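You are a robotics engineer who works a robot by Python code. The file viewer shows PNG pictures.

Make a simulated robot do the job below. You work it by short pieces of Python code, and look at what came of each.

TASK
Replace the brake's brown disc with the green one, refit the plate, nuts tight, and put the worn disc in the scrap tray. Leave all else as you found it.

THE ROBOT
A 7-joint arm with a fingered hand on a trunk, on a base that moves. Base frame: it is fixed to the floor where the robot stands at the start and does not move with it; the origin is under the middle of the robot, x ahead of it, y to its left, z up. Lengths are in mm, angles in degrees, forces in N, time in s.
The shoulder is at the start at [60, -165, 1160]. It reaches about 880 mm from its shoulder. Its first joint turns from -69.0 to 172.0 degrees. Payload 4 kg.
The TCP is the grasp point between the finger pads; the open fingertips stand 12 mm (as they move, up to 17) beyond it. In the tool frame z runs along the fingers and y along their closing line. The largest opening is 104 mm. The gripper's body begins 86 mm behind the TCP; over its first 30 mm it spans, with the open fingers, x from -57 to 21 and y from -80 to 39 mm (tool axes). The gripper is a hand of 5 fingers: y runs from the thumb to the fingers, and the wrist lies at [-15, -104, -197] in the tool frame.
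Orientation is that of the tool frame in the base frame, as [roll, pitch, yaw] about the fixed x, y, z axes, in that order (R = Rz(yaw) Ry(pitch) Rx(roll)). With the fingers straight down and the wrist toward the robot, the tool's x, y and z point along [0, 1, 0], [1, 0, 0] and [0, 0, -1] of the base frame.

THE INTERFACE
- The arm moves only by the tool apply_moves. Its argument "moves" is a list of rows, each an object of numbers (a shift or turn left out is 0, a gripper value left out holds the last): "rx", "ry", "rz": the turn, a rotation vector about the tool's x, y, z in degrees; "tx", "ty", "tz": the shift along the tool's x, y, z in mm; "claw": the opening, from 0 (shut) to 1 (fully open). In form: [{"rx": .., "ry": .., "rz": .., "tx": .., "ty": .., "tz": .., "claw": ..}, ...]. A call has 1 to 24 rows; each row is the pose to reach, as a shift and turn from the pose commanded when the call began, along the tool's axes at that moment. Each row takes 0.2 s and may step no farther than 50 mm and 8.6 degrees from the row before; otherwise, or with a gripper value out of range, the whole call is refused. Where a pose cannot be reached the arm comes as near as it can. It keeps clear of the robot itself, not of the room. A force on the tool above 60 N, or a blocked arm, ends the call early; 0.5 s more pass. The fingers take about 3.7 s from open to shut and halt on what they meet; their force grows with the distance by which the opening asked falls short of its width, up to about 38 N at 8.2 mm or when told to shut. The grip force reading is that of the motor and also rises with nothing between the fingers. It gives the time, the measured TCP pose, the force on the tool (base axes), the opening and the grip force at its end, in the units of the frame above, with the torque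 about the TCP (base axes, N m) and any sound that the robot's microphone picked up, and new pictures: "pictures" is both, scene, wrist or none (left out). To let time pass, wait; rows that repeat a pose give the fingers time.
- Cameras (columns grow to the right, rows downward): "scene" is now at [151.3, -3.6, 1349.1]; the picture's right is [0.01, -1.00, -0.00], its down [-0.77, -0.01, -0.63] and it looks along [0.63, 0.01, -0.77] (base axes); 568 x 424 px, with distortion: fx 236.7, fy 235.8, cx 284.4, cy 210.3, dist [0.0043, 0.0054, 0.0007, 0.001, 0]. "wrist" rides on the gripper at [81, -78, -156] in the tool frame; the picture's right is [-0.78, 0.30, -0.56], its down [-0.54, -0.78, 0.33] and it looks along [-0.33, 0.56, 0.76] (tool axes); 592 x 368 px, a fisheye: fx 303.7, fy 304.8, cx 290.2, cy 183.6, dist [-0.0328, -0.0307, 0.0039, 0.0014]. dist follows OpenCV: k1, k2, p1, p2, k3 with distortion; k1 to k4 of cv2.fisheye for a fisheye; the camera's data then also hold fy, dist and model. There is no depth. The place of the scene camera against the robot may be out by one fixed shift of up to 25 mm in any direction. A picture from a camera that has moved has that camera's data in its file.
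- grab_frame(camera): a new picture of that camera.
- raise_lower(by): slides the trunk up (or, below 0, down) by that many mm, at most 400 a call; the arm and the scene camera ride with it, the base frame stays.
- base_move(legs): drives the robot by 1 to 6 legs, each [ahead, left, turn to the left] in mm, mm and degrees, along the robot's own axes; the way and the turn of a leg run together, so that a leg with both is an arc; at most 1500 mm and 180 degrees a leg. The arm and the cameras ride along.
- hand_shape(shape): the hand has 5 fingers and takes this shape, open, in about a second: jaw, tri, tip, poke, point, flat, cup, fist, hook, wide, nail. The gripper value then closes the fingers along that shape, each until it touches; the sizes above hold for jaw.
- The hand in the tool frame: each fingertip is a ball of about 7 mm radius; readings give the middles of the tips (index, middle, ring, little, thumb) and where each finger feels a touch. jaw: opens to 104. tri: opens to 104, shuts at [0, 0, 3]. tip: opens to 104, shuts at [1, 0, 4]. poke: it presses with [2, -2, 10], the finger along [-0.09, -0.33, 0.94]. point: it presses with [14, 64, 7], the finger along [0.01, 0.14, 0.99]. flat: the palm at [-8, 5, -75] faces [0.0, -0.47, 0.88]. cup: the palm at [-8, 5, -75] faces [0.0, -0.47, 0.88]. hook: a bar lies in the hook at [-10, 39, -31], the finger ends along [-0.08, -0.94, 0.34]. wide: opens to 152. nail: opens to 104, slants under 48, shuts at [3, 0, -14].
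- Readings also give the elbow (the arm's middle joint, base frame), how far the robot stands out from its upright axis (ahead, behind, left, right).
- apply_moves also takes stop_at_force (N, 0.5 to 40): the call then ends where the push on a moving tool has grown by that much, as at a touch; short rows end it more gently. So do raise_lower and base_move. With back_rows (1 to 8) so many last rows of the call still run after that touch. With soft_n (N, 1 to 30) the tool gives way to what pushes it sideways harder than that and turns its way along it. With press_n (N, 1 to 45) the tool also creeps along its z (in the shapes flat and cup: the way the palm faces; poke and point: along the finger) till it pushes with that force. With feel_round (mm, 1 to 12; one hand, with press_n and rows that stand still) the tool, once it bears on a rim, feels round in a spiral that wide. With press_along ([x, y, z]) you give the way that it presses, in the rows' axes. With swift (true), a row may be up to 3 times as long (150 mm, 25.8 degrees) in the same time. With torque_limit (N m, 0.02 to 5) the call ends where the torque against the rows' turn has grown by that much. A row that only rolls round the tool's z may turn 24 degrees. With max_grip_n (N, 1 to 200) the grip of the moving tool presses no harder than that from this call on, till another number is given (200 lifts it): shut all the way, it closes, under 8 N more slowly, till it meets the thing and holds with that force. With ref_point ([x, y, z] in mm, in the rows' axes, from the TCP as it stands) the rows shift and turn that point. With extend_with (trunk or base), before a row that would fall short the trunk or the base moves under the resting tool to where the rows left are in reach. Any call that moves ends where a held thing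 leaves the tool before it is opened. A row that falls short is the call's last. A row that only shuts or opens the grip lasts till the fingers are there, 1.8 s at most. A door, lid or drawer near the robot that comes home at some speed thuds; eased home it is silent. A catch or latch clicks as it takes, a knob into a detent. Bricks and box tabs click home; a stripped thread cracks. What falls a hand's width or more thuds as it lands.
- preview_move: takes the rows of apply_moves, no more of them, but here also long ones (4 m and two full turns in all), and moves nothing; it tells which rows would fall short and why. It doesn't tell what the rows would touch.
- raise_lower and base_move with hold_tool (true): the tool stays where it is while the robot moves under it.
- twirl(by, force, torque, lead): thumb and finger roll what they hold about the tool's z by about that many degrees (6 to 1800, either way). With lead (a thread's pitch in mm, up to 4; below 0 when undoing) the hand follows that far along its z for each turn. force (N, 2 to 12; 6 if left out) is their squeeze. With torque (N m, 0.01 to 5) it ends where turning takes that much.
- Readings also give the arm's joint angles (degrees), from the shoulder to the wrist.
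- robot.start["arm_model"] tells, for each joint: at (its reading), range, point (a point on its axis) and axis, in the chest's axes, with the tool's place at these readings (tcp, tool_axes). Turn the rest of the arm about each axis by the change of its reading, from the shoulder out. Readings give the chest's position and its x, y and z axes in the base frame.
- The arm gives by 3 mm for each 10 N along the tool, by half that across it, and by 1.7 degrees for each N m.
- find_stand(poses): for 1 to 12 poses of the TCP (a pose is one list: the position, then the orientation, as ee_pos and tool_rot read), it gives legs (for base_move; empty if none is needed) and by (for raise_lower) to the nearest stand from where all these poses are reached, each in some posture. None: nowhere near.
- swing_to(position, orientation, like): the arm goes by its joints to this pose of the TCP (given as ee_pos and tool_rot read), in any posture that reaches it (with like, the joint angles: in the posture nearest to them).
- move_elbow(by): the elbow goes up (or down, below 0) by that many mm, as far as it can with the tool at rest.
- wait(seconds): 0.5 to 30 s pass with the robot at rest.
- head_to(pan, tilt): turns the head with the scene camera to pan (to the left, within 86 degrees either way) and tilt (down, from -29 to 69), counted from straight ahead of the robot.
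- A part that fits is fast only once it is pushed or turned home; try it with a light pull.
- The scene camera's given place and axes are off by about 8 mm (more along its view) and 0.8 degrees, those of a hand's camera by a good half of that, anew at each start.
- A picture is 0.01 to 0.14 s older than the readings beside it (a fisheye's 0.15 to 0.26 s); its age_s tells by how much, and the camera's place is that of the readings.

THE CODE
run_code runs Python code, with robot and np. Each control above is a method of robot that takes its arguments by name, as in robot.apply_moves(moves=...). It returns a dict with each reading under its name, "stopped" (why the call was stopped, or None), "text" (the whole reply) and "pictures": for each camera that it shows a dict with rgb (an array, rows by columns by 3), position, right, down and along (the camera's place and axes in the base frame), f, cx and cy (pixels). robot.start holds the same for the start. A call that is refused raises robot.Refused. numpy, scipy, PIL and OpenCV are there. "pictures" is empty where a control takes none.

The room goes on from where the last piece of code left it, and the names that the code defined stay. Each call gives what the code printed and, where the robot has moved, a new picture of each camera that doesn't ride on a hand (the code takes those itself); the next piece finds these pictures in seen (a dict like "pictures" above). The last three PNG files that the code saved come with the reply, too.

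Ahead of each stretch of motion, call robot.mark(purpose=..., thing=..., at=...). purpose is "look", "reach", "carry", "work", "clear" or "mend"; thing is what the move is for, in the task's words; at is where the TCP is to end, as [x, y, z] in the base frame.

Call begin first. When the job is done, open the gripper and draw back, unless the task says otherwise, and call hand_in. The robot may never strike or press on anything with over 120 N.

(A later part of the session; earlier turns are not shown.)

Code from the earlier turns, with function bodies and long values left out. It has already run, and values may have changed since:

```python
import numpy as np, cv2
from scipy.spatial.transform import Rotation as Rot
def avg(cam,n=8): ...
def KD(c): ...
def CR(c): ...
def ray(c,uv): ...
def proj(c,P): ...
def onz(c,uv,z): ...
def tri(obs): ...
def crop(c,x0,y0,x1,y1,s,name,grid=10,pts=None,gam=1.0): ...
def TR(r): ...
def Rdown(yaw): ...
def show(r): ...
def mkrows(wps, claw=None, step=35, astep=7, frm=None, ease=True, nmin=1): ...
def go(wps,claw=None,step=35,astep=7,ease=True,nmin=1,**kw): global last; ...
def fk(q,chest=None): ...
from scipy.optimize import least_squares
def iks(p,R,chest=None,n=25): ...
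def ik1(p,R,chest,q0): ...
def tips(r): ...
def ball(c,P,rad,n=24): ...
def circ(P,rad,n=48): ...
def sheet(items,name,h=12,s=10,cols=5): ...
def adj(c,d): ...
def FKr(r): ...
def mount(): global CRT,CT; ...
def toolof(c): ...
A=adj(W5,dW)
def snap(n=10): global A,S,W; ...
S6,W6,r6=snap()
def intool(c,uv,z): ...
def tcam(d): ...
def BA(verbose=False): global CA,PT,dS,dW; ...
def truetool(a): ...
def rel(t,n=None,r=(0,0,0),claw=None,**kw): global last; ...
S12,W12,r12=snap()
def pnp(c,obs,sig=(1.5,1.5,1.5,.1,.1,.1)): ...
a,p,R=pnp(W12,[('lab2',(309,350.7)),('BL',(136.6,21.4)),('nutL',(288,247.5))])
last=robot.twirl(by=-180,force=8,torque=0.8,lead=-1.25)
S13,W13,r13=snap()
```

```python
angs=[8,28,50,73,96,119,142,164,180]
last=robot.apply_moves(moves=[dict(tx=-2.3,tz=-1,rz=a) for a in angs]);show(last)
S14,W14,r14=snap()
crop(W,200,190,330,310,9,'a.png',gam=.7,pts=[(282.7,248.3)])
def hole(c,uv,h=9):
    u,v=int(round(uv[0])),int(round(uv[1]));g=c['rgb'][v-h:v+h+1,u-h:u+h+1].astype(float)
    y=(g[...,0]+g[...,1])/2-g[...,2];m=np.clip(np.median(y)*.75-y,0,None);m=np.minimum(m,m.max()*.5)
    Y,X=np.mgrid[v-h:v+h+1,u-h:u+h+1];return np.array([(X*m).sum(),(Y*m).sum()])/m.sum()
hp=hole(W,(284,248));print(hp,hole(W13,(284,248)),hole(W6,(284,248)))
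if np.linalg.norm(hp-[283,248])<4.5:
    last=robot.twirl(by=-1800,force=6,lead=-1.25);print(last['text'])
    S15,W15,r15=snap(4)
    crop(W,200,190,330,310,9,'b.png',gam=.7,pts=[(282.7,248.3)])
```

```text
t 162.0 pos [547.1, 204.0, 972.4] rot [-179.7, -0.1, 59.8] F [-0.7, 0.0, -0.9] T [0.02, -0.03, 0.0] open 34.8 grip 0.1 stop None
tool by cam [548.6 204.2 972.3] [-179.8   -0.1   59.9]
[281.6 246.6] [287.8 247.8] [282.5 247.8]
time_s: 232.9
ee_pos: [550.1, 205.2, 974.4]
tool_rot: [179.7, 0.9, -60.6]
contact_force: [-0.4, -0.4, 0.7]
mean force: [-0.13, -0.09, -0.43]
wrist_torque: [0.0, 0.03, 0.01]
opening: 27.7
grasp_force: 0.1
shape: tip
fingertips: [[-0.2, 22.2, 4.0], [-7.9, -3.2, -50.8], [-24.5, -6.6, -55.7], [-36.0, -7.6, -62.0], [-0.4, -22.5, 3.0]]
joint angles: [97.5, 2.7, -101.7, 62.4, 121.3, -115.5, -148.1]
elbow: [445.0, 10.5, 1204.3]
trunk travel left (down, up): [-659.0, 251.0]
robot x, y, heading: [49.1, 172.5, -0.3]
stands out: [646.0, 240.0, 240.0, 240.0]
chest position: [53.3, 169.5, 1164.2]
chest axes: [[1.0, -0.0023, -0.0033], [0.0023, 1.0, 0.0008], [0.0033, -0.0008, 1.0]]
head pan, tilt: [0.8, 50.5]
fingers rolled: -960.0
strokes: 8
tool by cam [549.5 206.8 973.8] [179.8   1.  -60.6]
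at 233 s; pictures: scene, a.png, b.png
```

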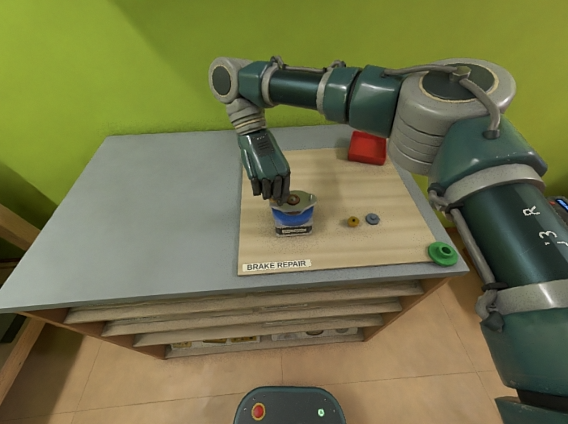

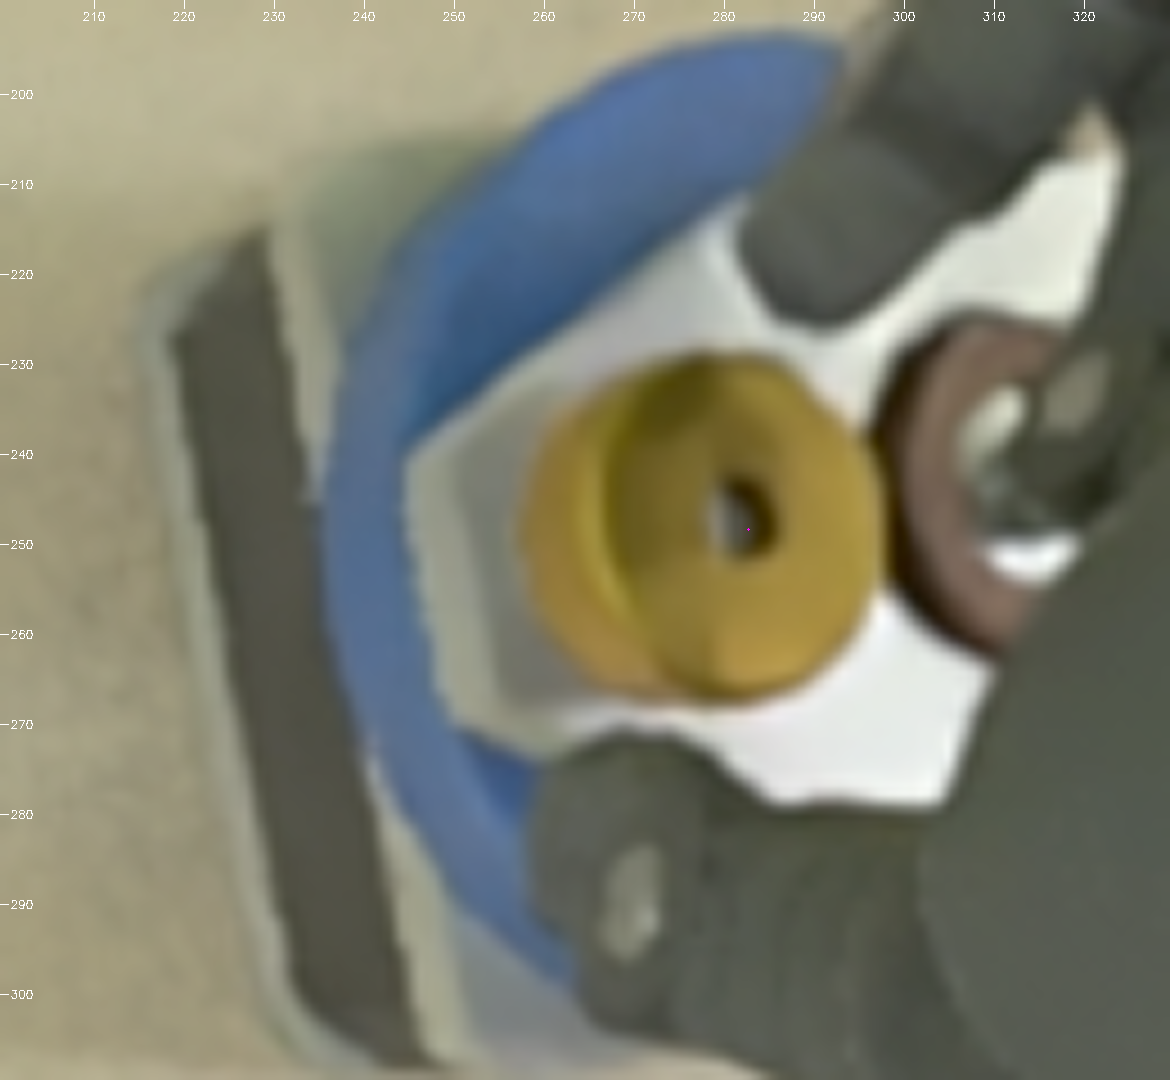

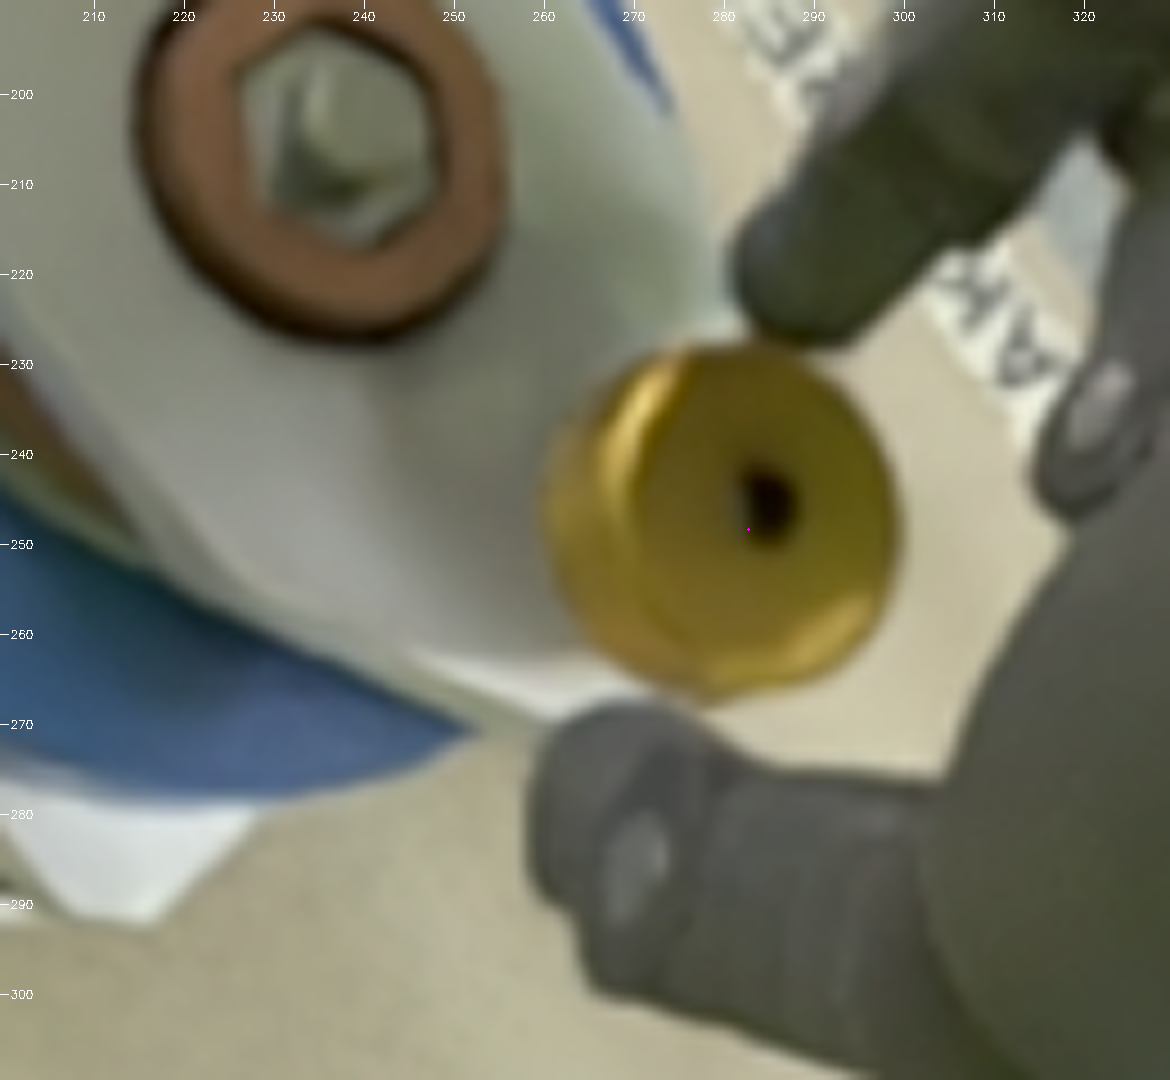

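```python
last=robot.twirl(by=-1080,force=6,lead=-1.25);print(last['text'])
S16,W16,r16=snap(4)
crop(W,200,190,330,310,9,'b.png',gam=.7,pts=[(282.7,248.3)])
```

```text
time_s: 266.2
ee_pos: [547.9, 204.2, 978.6]
tool_rot: [179.8, 0.7, -60.7]
contact_force: [-0.4, -0.6, -0.4]
wrist_torque: [0.01, 0.01, 0.01]
opening: 16.2
grasp_force: 5.9
shape: tip
fingertips: [[-0.4, 16.4, 5.4], [-9.1, -1.9, -59.2], [-25.3, -3.6, -64.6], [-38.1, -4.8, -71.5], [1.2, -19.0, 2.6]]
touch: [[1.5, 12.7, 5.1], -, -, -, [-0.1, -14.1, 2.1]]
joint angles: [98.2, 3.0, -102.1, 63.2, 122.0, -115.4, -147.7]
elbow: [446.6, 4.9, 1210.2]
trunk travel left (down, up): [-660.0, 250.0]
robot x, y, heading: [49.1, 172.5, -0.3]
stands out: [644.0, 240.0, 240.0, 240.0]
chest position: [53.0, 169.7, 1166.9]
chest axes: [[1.0, -0.0023, -0.0033], [0.0023, 1.0, 0.0008], [0.0033, -0.0008, 1.0]]
head pan, tilt: [0.8, 50.5]
fingers rolled: -300.0
strokes: 4
stopped: it has come off its thread and is still held
tool by cam [548.3 204.8 978.5] [179.9   0.7 -60.7]
at 266 s; pictures: scene, b.png
```

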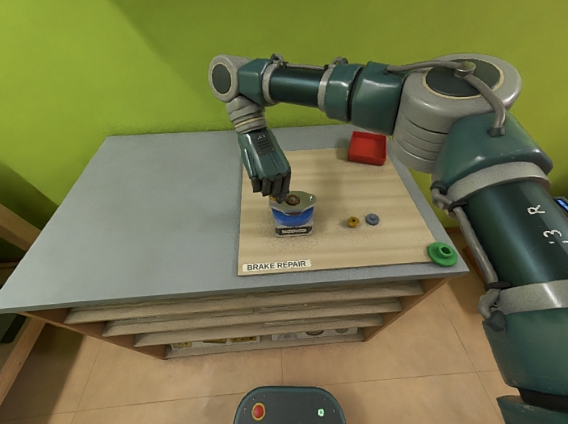

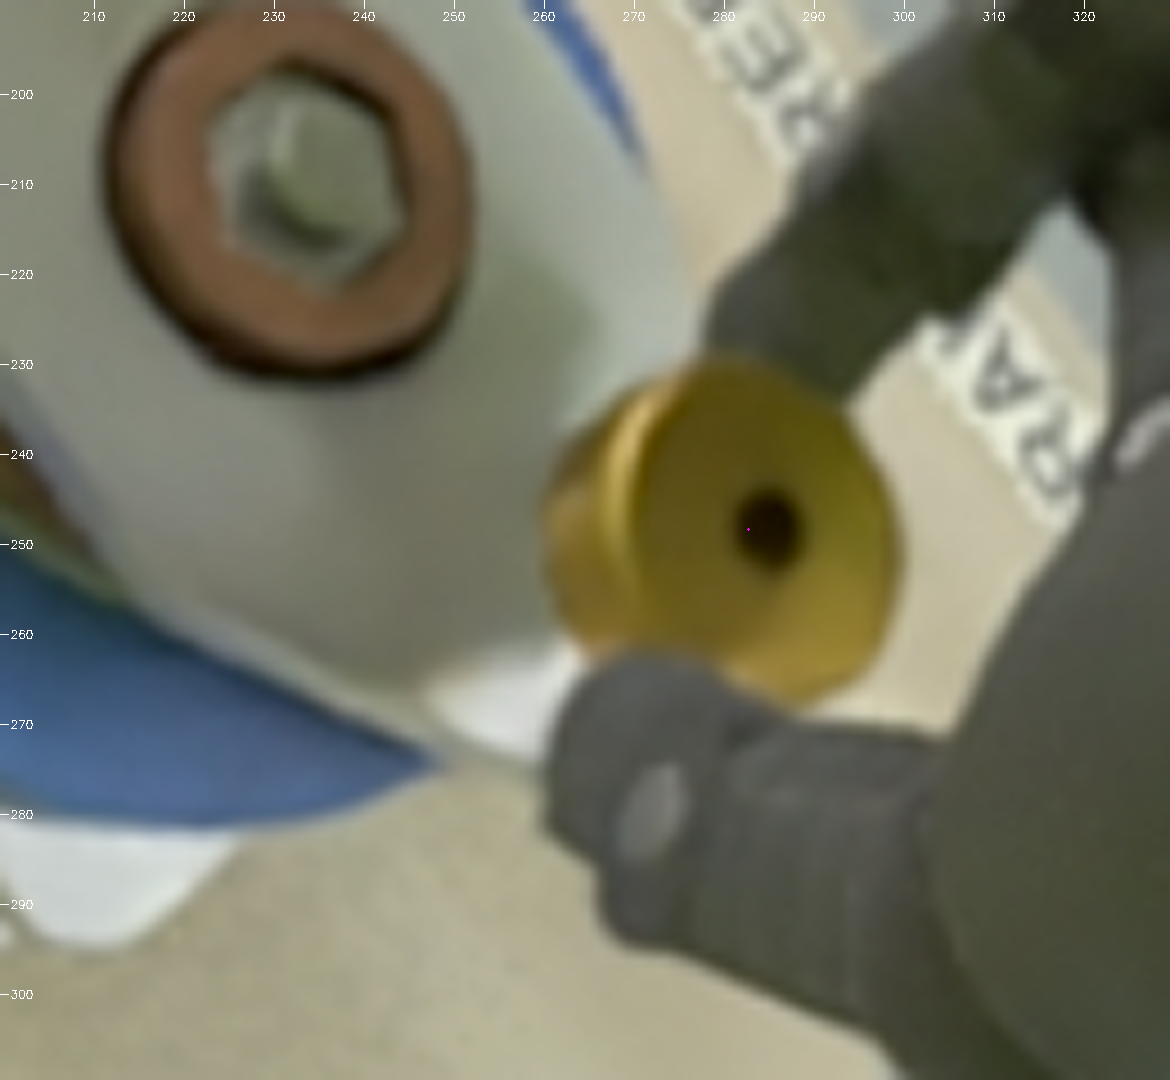

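```python
robot.mark(purpose='carry',thing='left nut',at=[543,62,888])
last=robot.apply_moves(moves=[dict(tz=-z) for z in (4,9,15,22,30)],stop_at_force=5,max_grip_n=8);show(last)
S17,W17,r17=snap(6)
crop(W,200,170,330,290,9,'a.png',gam=.7)
if last['stopped'] is None and np.linalg.norm(hole(W,(284,248))-[284,248])<5:
    go([([546,110,1010],Rdown(165))],astep=7.7)
    go([([543,64,985],Rdown(118)),([543,62,945],Rdown(98)),([543,62,902],Rdown(95))],astep=7.7,step=18)
    print(last['text'])
    S18,W18,r18=snap()
    crop(W,0,0,592,368,2,'w.png',grid=50,pts=proj(A,[PT[n] for n in ('lab','lab2','peg','nutR','nutL','hub')]))
    crop(W,200,190,330,310,9,'b.png',gam=.7)
```

```text
t 267.9 pos [548.1, 204.9, 1010.2] rot [179.8, 0.7, -60.6] F [0.0, -1.0, -1.0] T [0.0, 0.01, -0.01] open 15.0 grip 7.9 stop None
tool by cam [ 547.8  206.3 1010.3] [179.8   0.7 -60.7]
t 272.5 pos [545.8, 110.5, 1009.9] rot [179.8, -0.2, 165.1] F [-0.5, 0.8, 0.3] T [0.0, 0.01, -0.01] open 15.1 grip 8.1 stop None
t 275.7 pos [543.7, 61.7, 900.9] rot [-179.9, 0.5, 95.2] F [0.4, -0.2, -0.6] T [0.01, 0.01, -0.04] open 15.6 grip 7.7 stop None
time_s: 275.7
ee_pos: [543.7, 61.7, 900.9]
tool_rot: [-179.9, 0.5, 95.2]
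contact_force: [0.4, -0.2, -0.6]
wrist_torque: [0.01, 0.01, -0.04]
opening: 15.6
grasp_force: 7.7
shape: tip
fingertips: [[0.7, 16.9, 5.0], [-9.1, -1.9, -59.2], [-25.3, -3.6, -64.6], [-38.1, -4.8, -71.5], [0.3, -17.9, 2.7]]
touch: [[0.9, 12.4, 5.7], -, -, -, [-0.2, -12.0, 3.8]]
joint angles: [109.1, 47.3, -125.3, 125.5, 47.3, -58.8, 88.9]
elbow: [338.9, -234.5, 1234.8]
joints allow a turn about the tool's z of: [100.0, -40.0]
trunk travel left (down, up): [-660.0, 250.0]
robot x, y, heading: [49.1, 172.5, -0.3]
stands out: [539.0, 240.0, 240.0, 483.0]
chest position: [52.1, 167.3, 1164.8]
chest axes: [[1.0, -0.0023, -0.0024], [0.0023, 1.0, 0.0026], [0.0024, -0.0026, 1.0]]
head pan, tilt: [0.8, 50.5]
tool by cam [542.6  61.3 900.5] [-179.8    0.4   95.2]
at 276 s; pictures: scene, a.png, w.png, b.png
```

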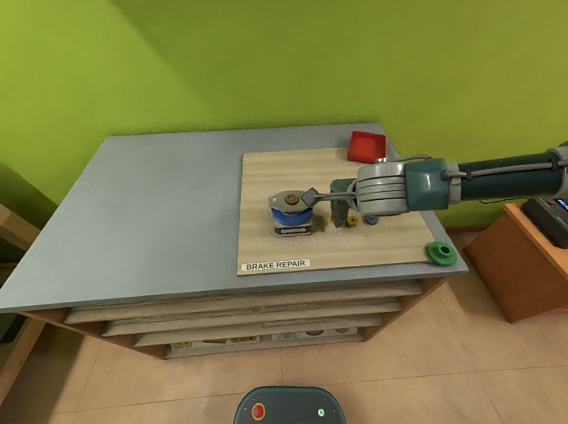

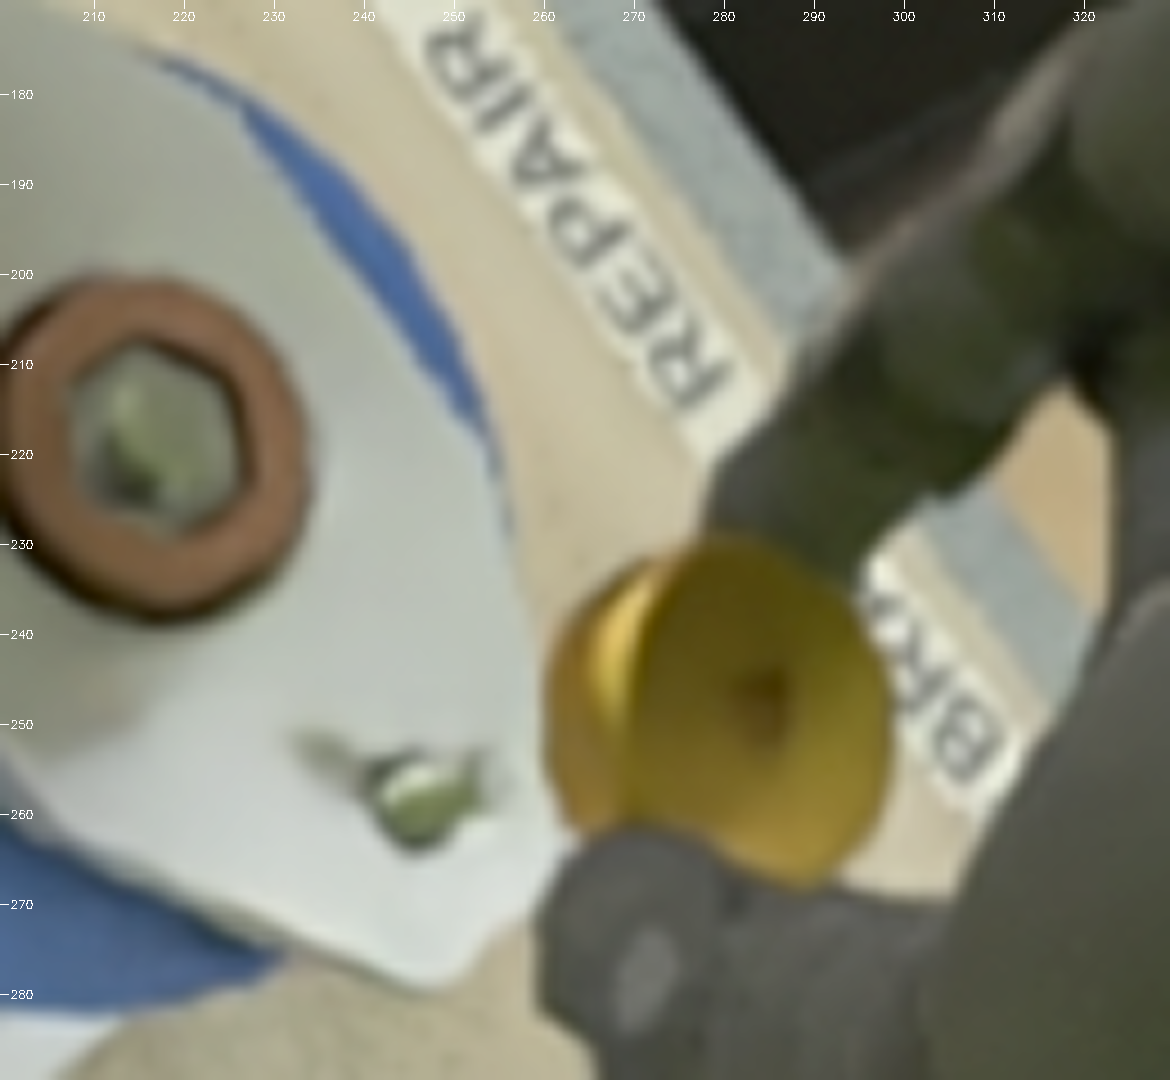

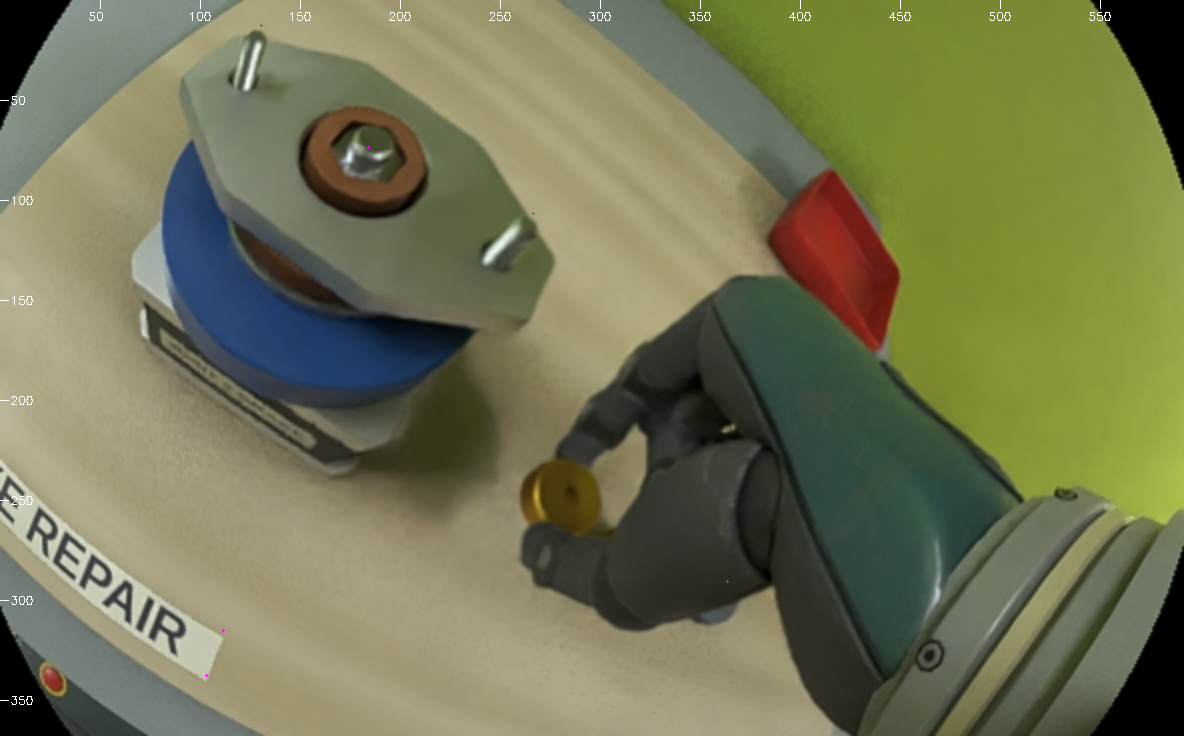

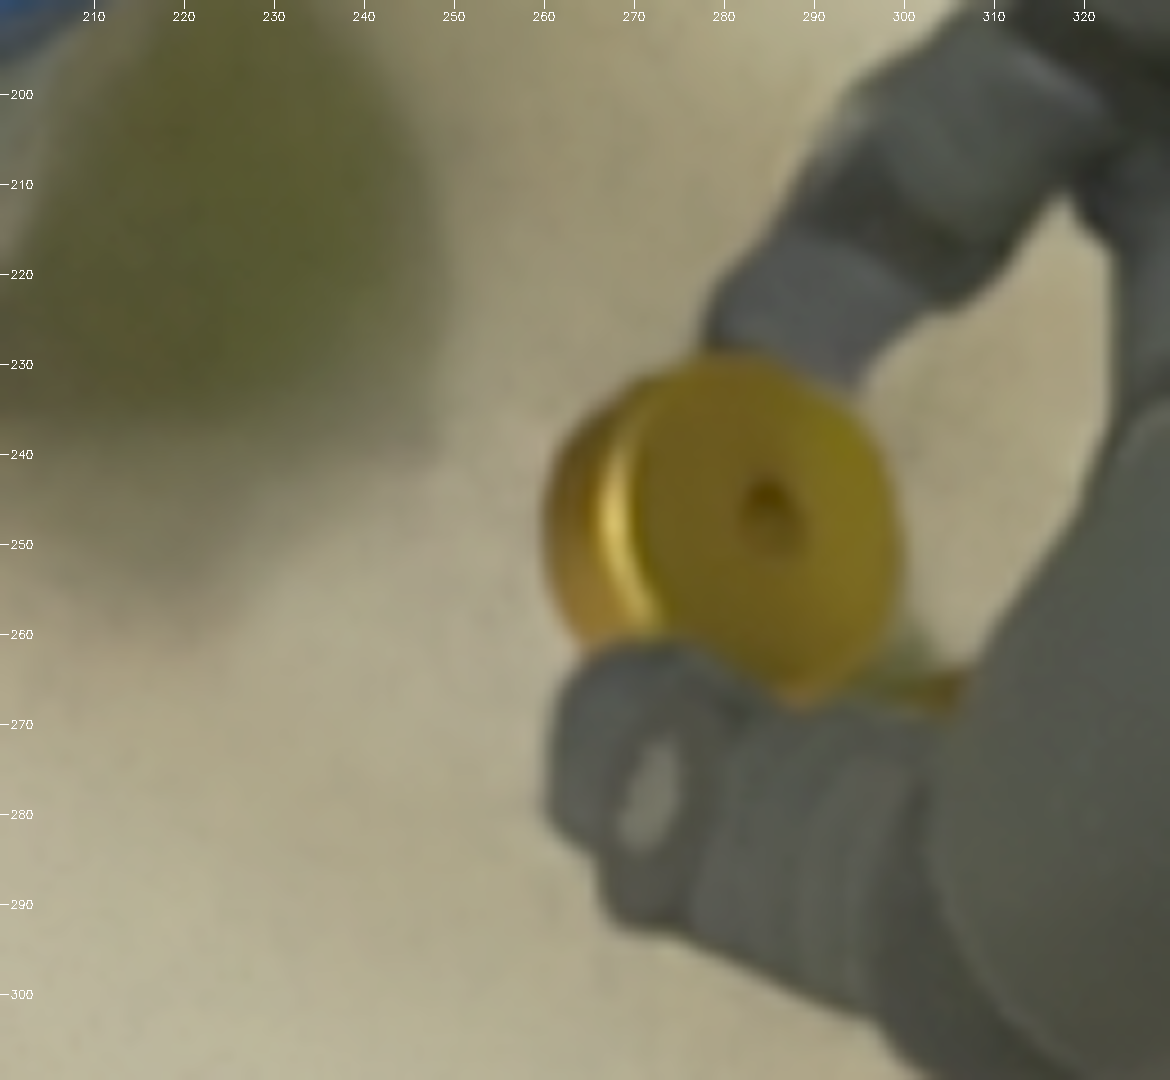

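```python
last=robot.apply_moves(moves=[dict(tz=z) for z in (4,8,10,11.5,13,14.5,16,17.5,19,20.5)],stop_at_force=2);show(last)
if last['stopped'] or 'stopped' in last['text']:
    robot.mark(purpose='clear',thing='left nut',at=[543,62,930])
    last=robot.apply_moves(moves=[dict(claw=0.42)]);show(last)
S19,W19,r19=snap()
crop(W,200,190,330,310,9,'b.png',gam=.7)
crop(W18,60,5,290,245,6,'a.png',gam=.8)
```

```text
t 277.9 pos [542.1, 61.2, 885.1] rot [-179.9, 0.5, 95.2] F [1.1, -0.2, 0.2] T [-0.01, 0.0, 0.0] open 15.7 grip 8.3 stop stopped in row 9: the force on the tool changed by as much as was asked; the commanded pose now lies on the row's line, as far along as the tool got
t 279.6 pos [542.2, 61.3, 884.7] rot [-179.9, 0.5, 95.2] F [-0.1, -0.6, -0.3] T [0.01, 0.02, -0.01] open 44.2 grip 0.2 stop None
tool by cam [543.6  61.4 885.5] [-179.9    0.4   95.2]
at 280 s; pictures: scene, b.png, a.png
```

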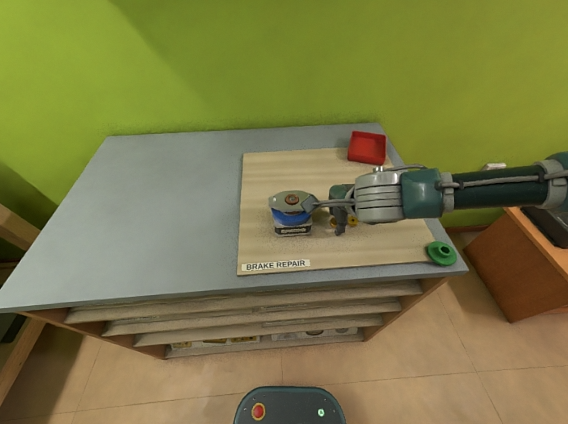

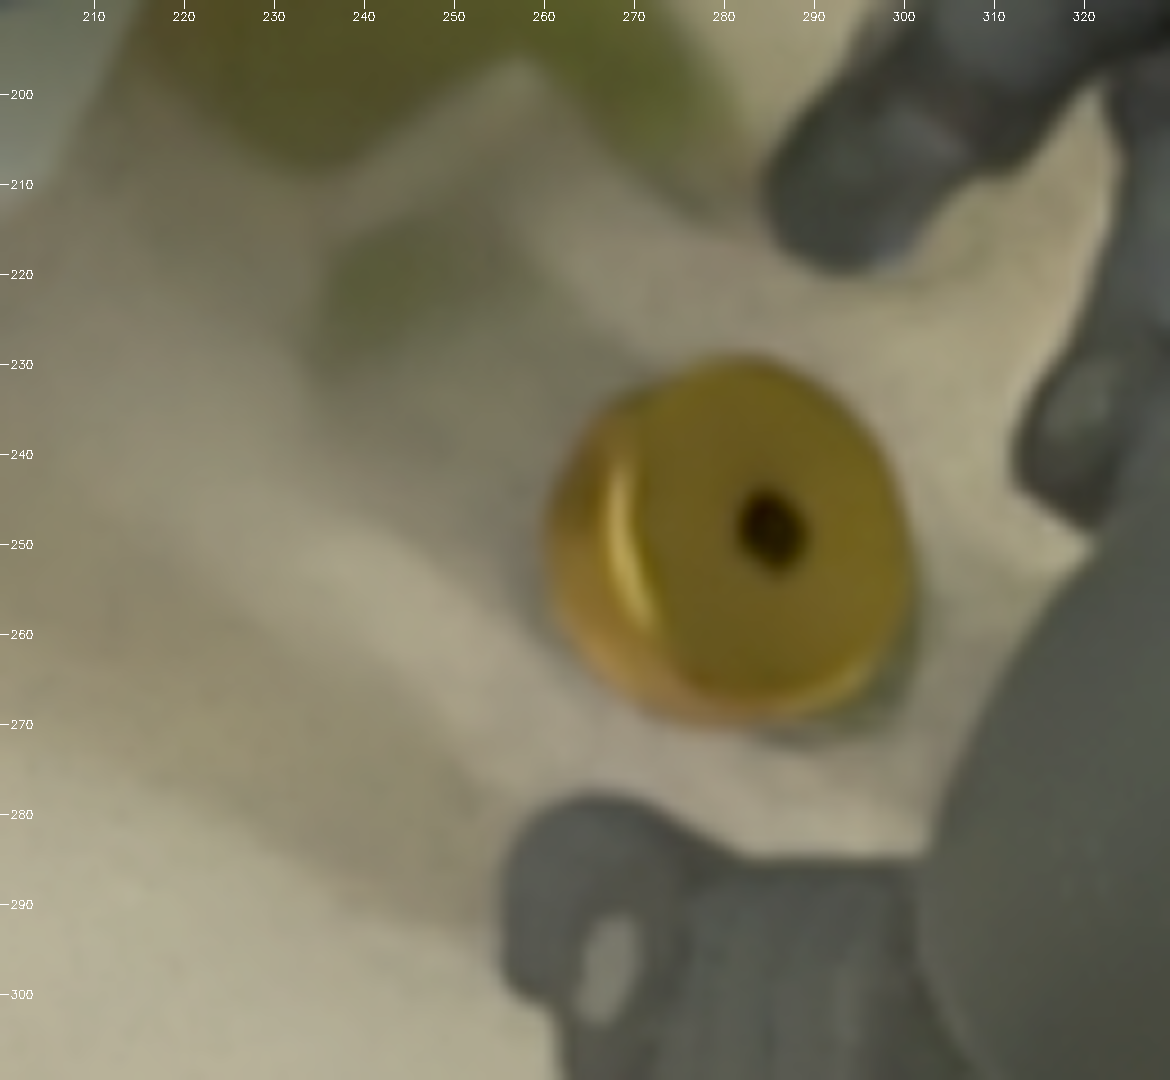

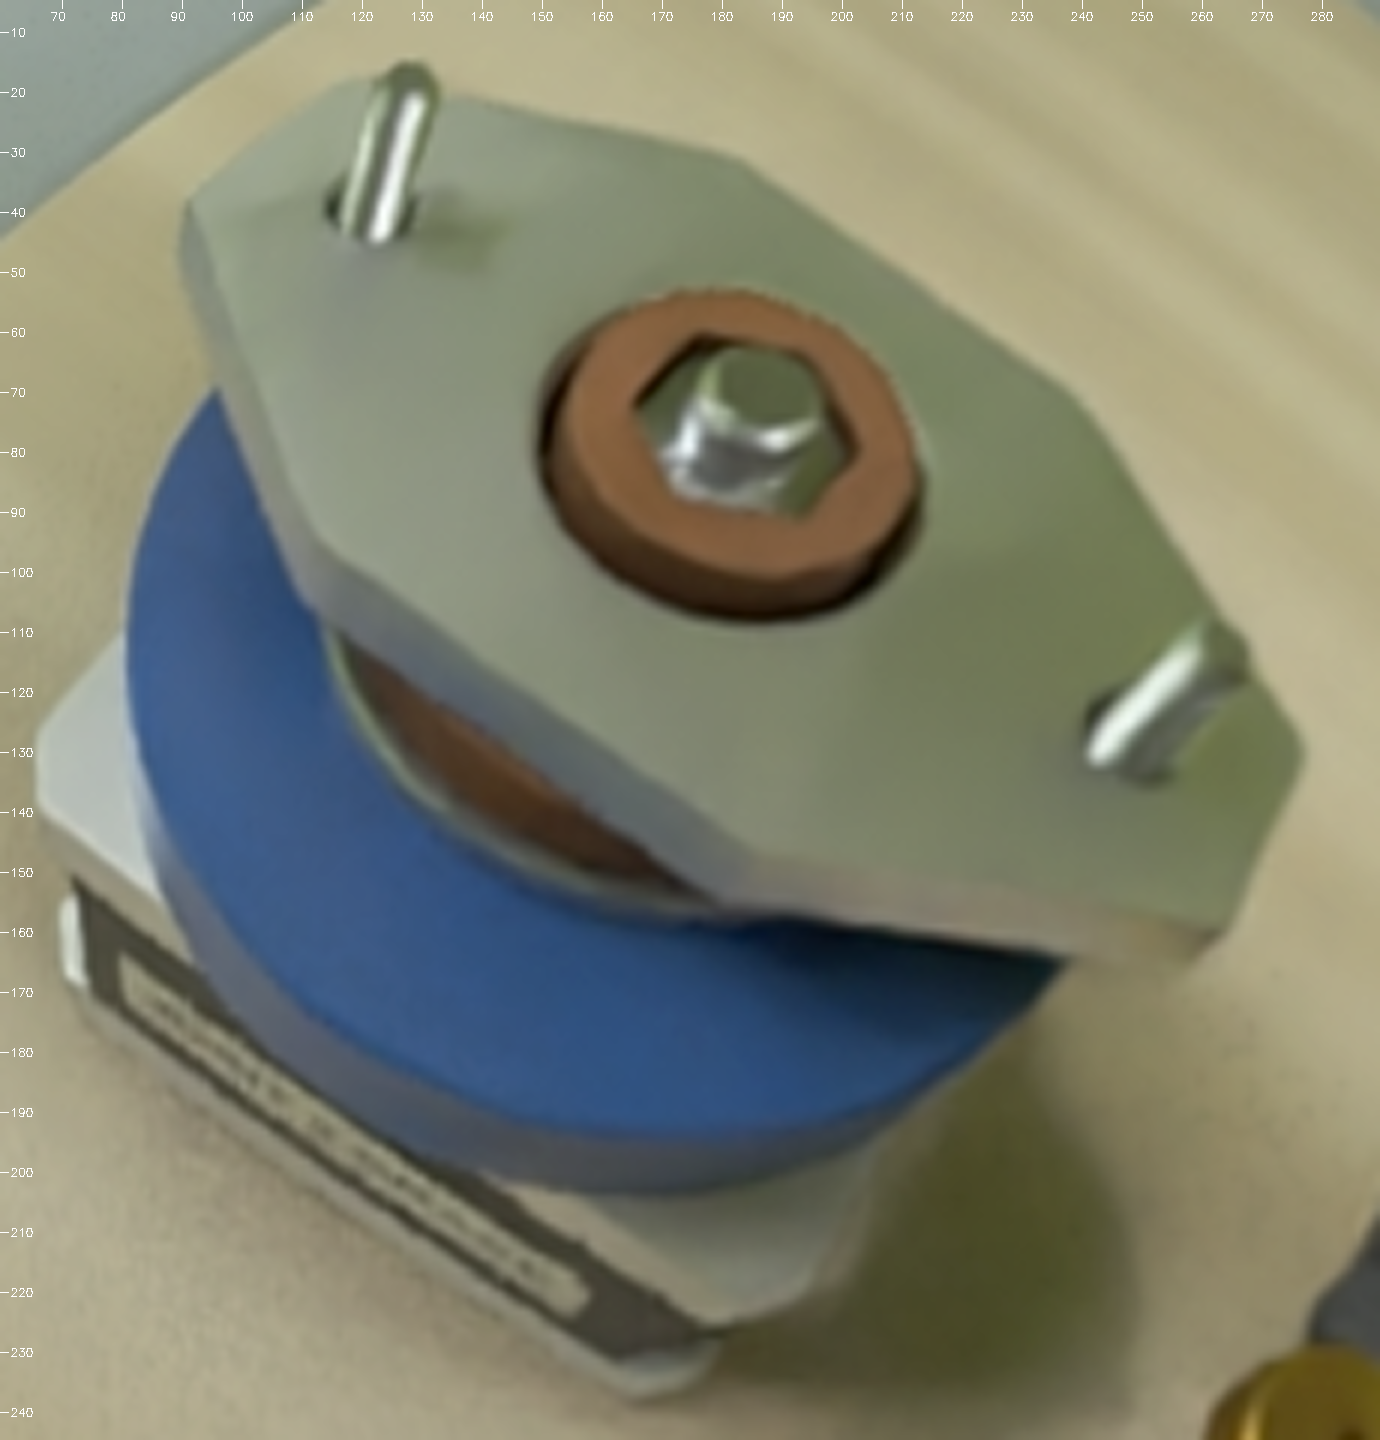

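```python
parkL=toolof(W19)[0].copy()
a18=adj(W18,dW)
sheet([(n,W18,proj(a18,PT[n])) for n in ('lab','lab2')]+[(n,W19,proj(A,PT[n])) for n in ('lab','lab2')]+[(n,W17,proj(adj(W17,dW),PT[n])) for n in ('lab','lab2','peg','green','studR')]+[(n,W13,proj(adj(W13,dW),PT[n])) for n in ('lab','lab2','peg','green','studR')],'a.png')
a18,p,R=pnp(W18,[('hub',(184,75.5)),('lab',(103,340)),('lab2',(111.3,317.5))])
def online(a,uv,xy):
    d=ray(a,uv);o=a['position'];t=((np.array(xy[:2])-o[:2])@d[:2])/(d[:2]@d[:2]);return o+t*d
for n,uv,xy in (('studL',(128,17.8),PT['nutL']),('studR',(263.2,113.3),PT['nutR']),('holeL',(121.6,39.2),PT['nutL']),('holeR',(248.5,128),PT['nutR']),('shaft',(186.7,69.5),PT['hub'])):
    print(n,online(a18,uv,xy))
PC18=[(91.3,38.5),(113,94.5),(185.5,146),(264,159.3),(277.5,129.5),(238.8,70.5),(183,31),(117.5,17)]
print(onz(a18,PC18,955))
print('bottom',online(a18,(179.5,155.5),onz(a18,PC18[2],955)),online(a18,(109.5,104),onz(a18,PC18[1],955)))
H=onz(a18,[(176.3,59.7),(194.3,63.3),(203,79.3),(193,91.6),(172.8,87.8),(165,72)],959.3);print(H,H.mean(0));d=H-H.mean(0);print(np.degrees(np.arctan2(d[:,1],d[:,0]))%60,np.linalg.norm(d,axis=1))
def fitc(P):
    M=np.c_[2*P[:,0],2*P[:,1],np.ones(len(P))];s=np.linalg.lstsq(M,(P[:,:2]**2).sum(1),rcond=None)[0];return s[:2],round(float(np.sqrt(s[2]+s[0]**2+s[1]**2)),2)
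for z in (930,935,940,945): print(z,fitc(onz(a18,[(95,70),(84,92),(80.5,110),(84,135),(95,158),(120,179.5),(150,191.5),(180,194),(205,188),(228,173)],z)),fitc(onz(a18,[(113.5,110),(118,126),(130,140.5),(150,152),(175,156.7)],z)))
```

```text
pnp err [ 1.3  0.9 -0.3] res [-0.1 -0.1  0.  -0.1  0.2  0.1] true tool [544.   62.2 900.2]
studL [547.5 205.9 969.8]
studR [554.5 128.2 969. ]
holeL [547.3 206.1 955.6]
holeR [554.5 128.3 955.4]
shaft [550.7 167.3 963.6]
[[536.6 218.4 955. ]
 [522.2 184.5 955. ]
 [525.7 145.1 955. ]
 [546.3 114.  955. ]
 [566.4 116.2 955. ]
 [581.4 151.1 955. ]
 [578.3 189.3 955. ]
 [557.4 221.5 955. ]]
bottom [525.7 145.1 945.7] [521.6 185.2 947.8]
[[555.3 175.9 959.3]
 [560.7 168.6 959.3]
 [556.3 159.6 959.3]
 [546.8 158.5 959.3]
 [541.4 166.2 959.3]
 [545.4 174.5 959.3]] [551.  167.2 959.3]
[3.6 7.9 4.6 4.6 5.9 7.3] [9.7 9.8 9.3 9.7 9.7 9.2]
930 (array([552.9, 168.7]), 48.43) (array([554.6, 169.5]), 31.07)
935 (array([549.4, 167.5]), 46.6) (array([551. , 168.3]), 29.89)
940 (array([545.9, 166.3]), 44.76) (array([547.4, 167.1]), 28.72)
945 (array([542.4, 165.1]), 42.93) (array([543.9, 165.9]), 27.54)
at 280 s; pictures: a.png
```

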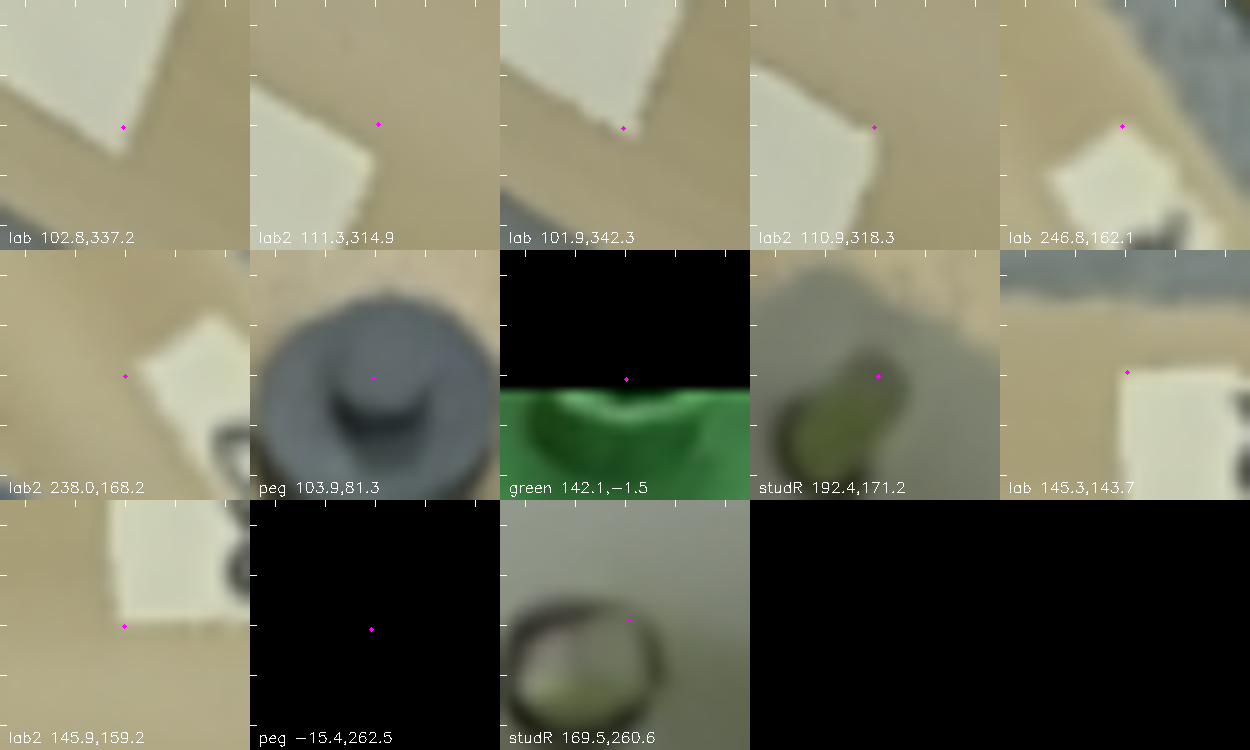

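```python
PT['studL']=np.array([547.5,205.9,969.4]);PT['studR']=np.array([554.5,128.3,969.4]);PT['shaft']=np.array([550.9,167.2,963.6])
robot.mark(purpose='reach',thing='plate',at=[551,168,957])
go([([543,62,930],None),([545,70,990],None),([549,125,1008],Rdown(95.1)),([551,168,992],None)],step=22,claw=0.6)
last=robot.hand_shape(shape='tri');print(last['text'])
S20,W20,r20=snap()
crop(W,130,150,350,350,6,'b.png',gam=.8,pts=proj(A,[PT[n] for n in ('studL','studR','hub')]))
sheet([(n,W,proj(A,PT[n])) for n in ('lab','lab2','BL','FL','studL','studR','hub')],'a.png')
```

```text
t 282.3 pos [551.3, 167.7, 992.9] rot [-179.8, -0.2, 94.7] F [0.1, 0.1, -0.6] T [0.0, 0.03, 0.0] open 60.8 grip 0.1 stop None
time_s: 283.2
ee_pos: [551.4, 167.8, 992.5]
tool_rot: [-179.9, -0.2, 94.8]
contact_force: [-0.2, 0.1, 0.2]
wrist_torque: [0.01, 0.0, 0.0]
opening: 96.8
grasp_force: 0.0
shape: tri
fingertips: [[9.0, 58.2, 2.9], [-9.2, 54.0, 5.1], [-25.1, -7.6, -55.1], [-36.1, -8.4, -61.6], [1.6, -59.3, 2.0]]
joint angles: [114.3, 31.3, -111.8, 119.7, 65.3, -68.7, 90.7]
elbow: [385.8, -155.4, 1280.7]
trunk travel left (down, up): [-659.0, 251.0]
robot x, y, heading: [49.1, 172.5, -0.3]
stands out: [579.0, 240.0, 240.0, 400.0]
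chest position: [51.9, 168.1, 1162.9]
chest axes: [[1.0, -0.0023, -0.0026], [0.0023, 1.0, 0.0019], [0.0026, -0.0019, 1.0]]
head pan, tilt: [0.8, 50.5]
tool by cam [551.4 166.5 993.7] [-179.8   -0.1   94.7]
at 284 s; pictures: scene, b.png, a.png
```

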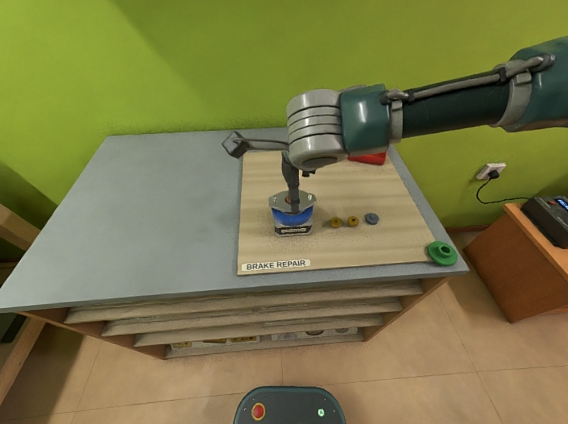

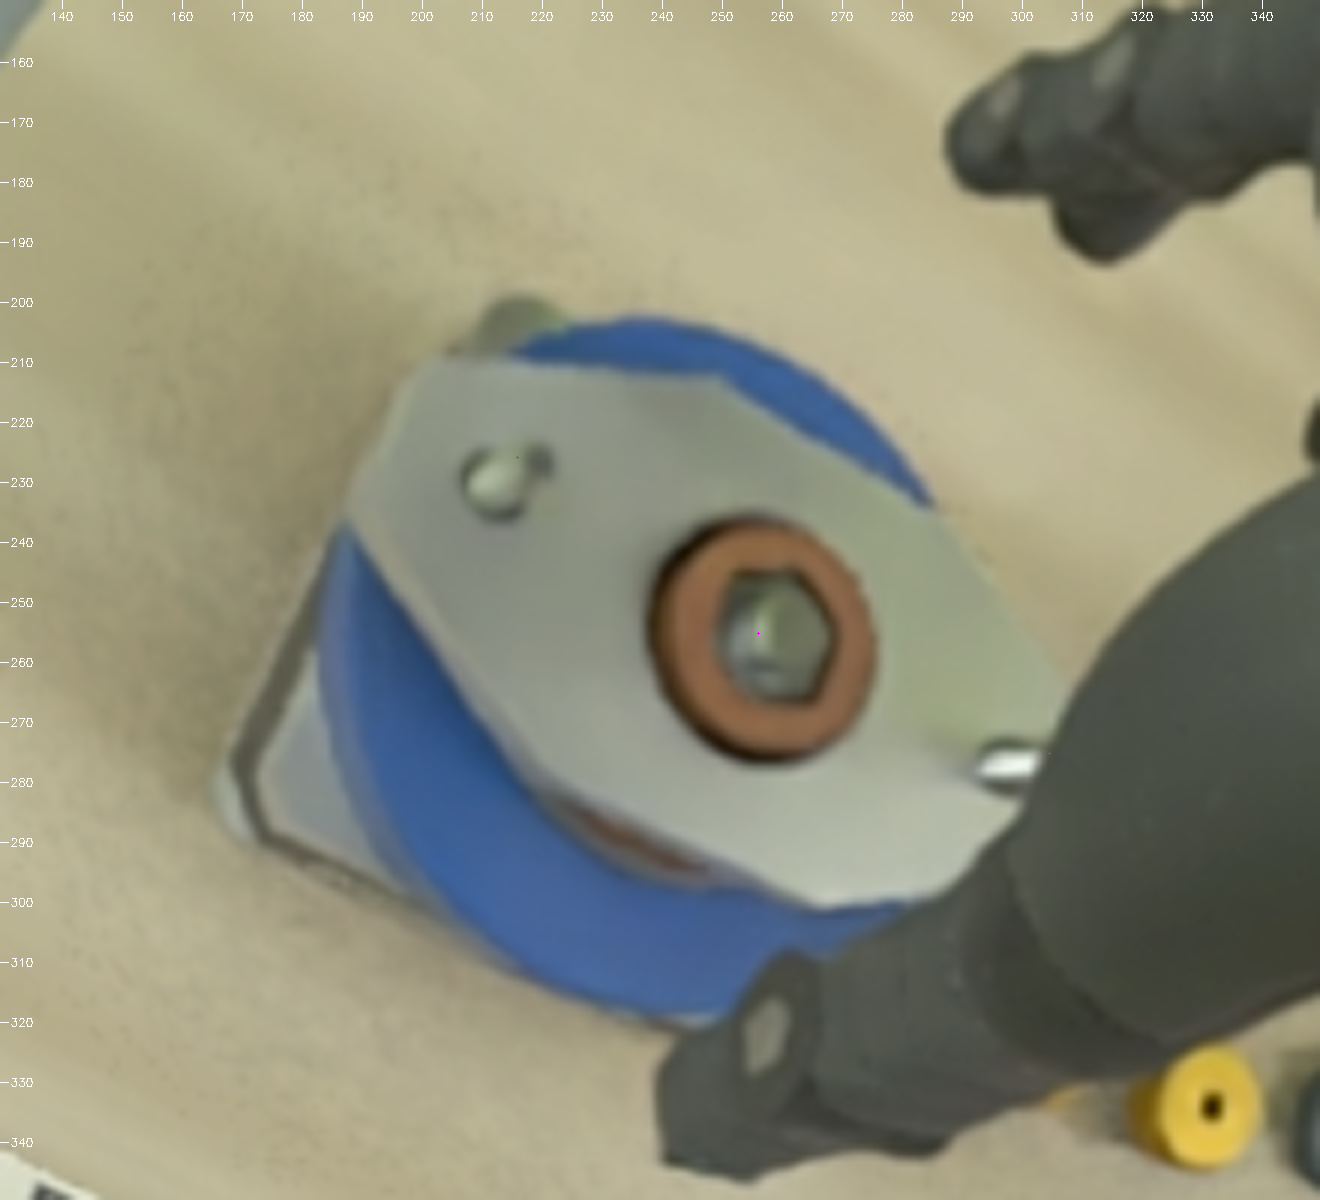

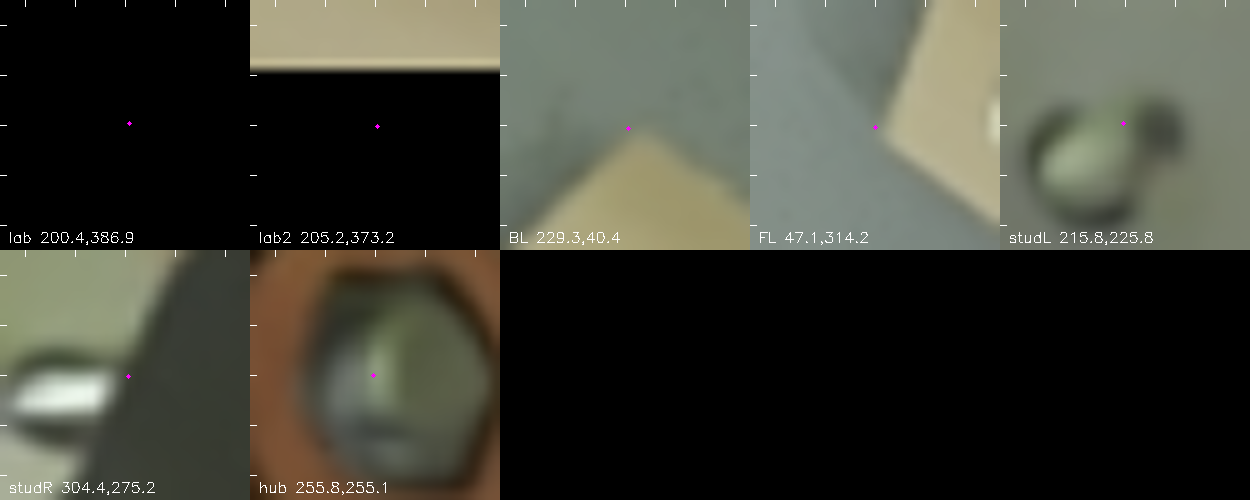

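```python
a20,p,R=pnp(W20,[('BL',(230.4,40.2)),('FL',(47.7,315.1)),('hub',(258.7,255.7)),('studL',(218.7,226.4))])
def rto(p,R,pt,Rt): return R.T@(np.array(pt)-p),np.degrees(Rot.from_matrix(R.T@Rt).as_rotvec())
t,r=rto(p,R,[551.3,167.2,956.8],Rdown(95.1));print(t,r)
rel(t,r=r,claw=0.72,stop_at_force=4)
print(last['fingertips'])
S21,W21,r21=snap()
crop(W,160,150,380,350,6,'b.png',gam=.8,pts=proj(A,[PT[n] for n in ('studL','studR','hub')]))
sheet([(n,W,proj(A,PT[n])) for n in ('BL','FL','studL','hub')],'a.png')
```

```text
pnp err [-0.2  1.4 -1.8] res [ 0.2 -0.   0.2  0.1 -0.2 -0.  -0.2 -0.1] true tool [551.3 167.9 992. ]
[-0.8  0.  35.2] [-0.2 -0.1 -0.4]
t 288.5 pos [552.9, 165.8, 957.5] rot [179.6, -0.2, 95.3] F [0.0, -0.4, -0.4] T [0.02, 0.02, -0.03] open 76.2 grip 0.0 stop None
[[8.6, 45.0, 3.9], [-9.1, 44.8, 3.9], [-25.1, -7.6, -55.1], [-35.8, -8.5, -61.9], [0.2, -45.9, 3.3]]
tool by cam [552.5 165.6 957.7] [179.7  -0.2  95.3]
at 289 s; pictures: scene, b.png, a.png
```

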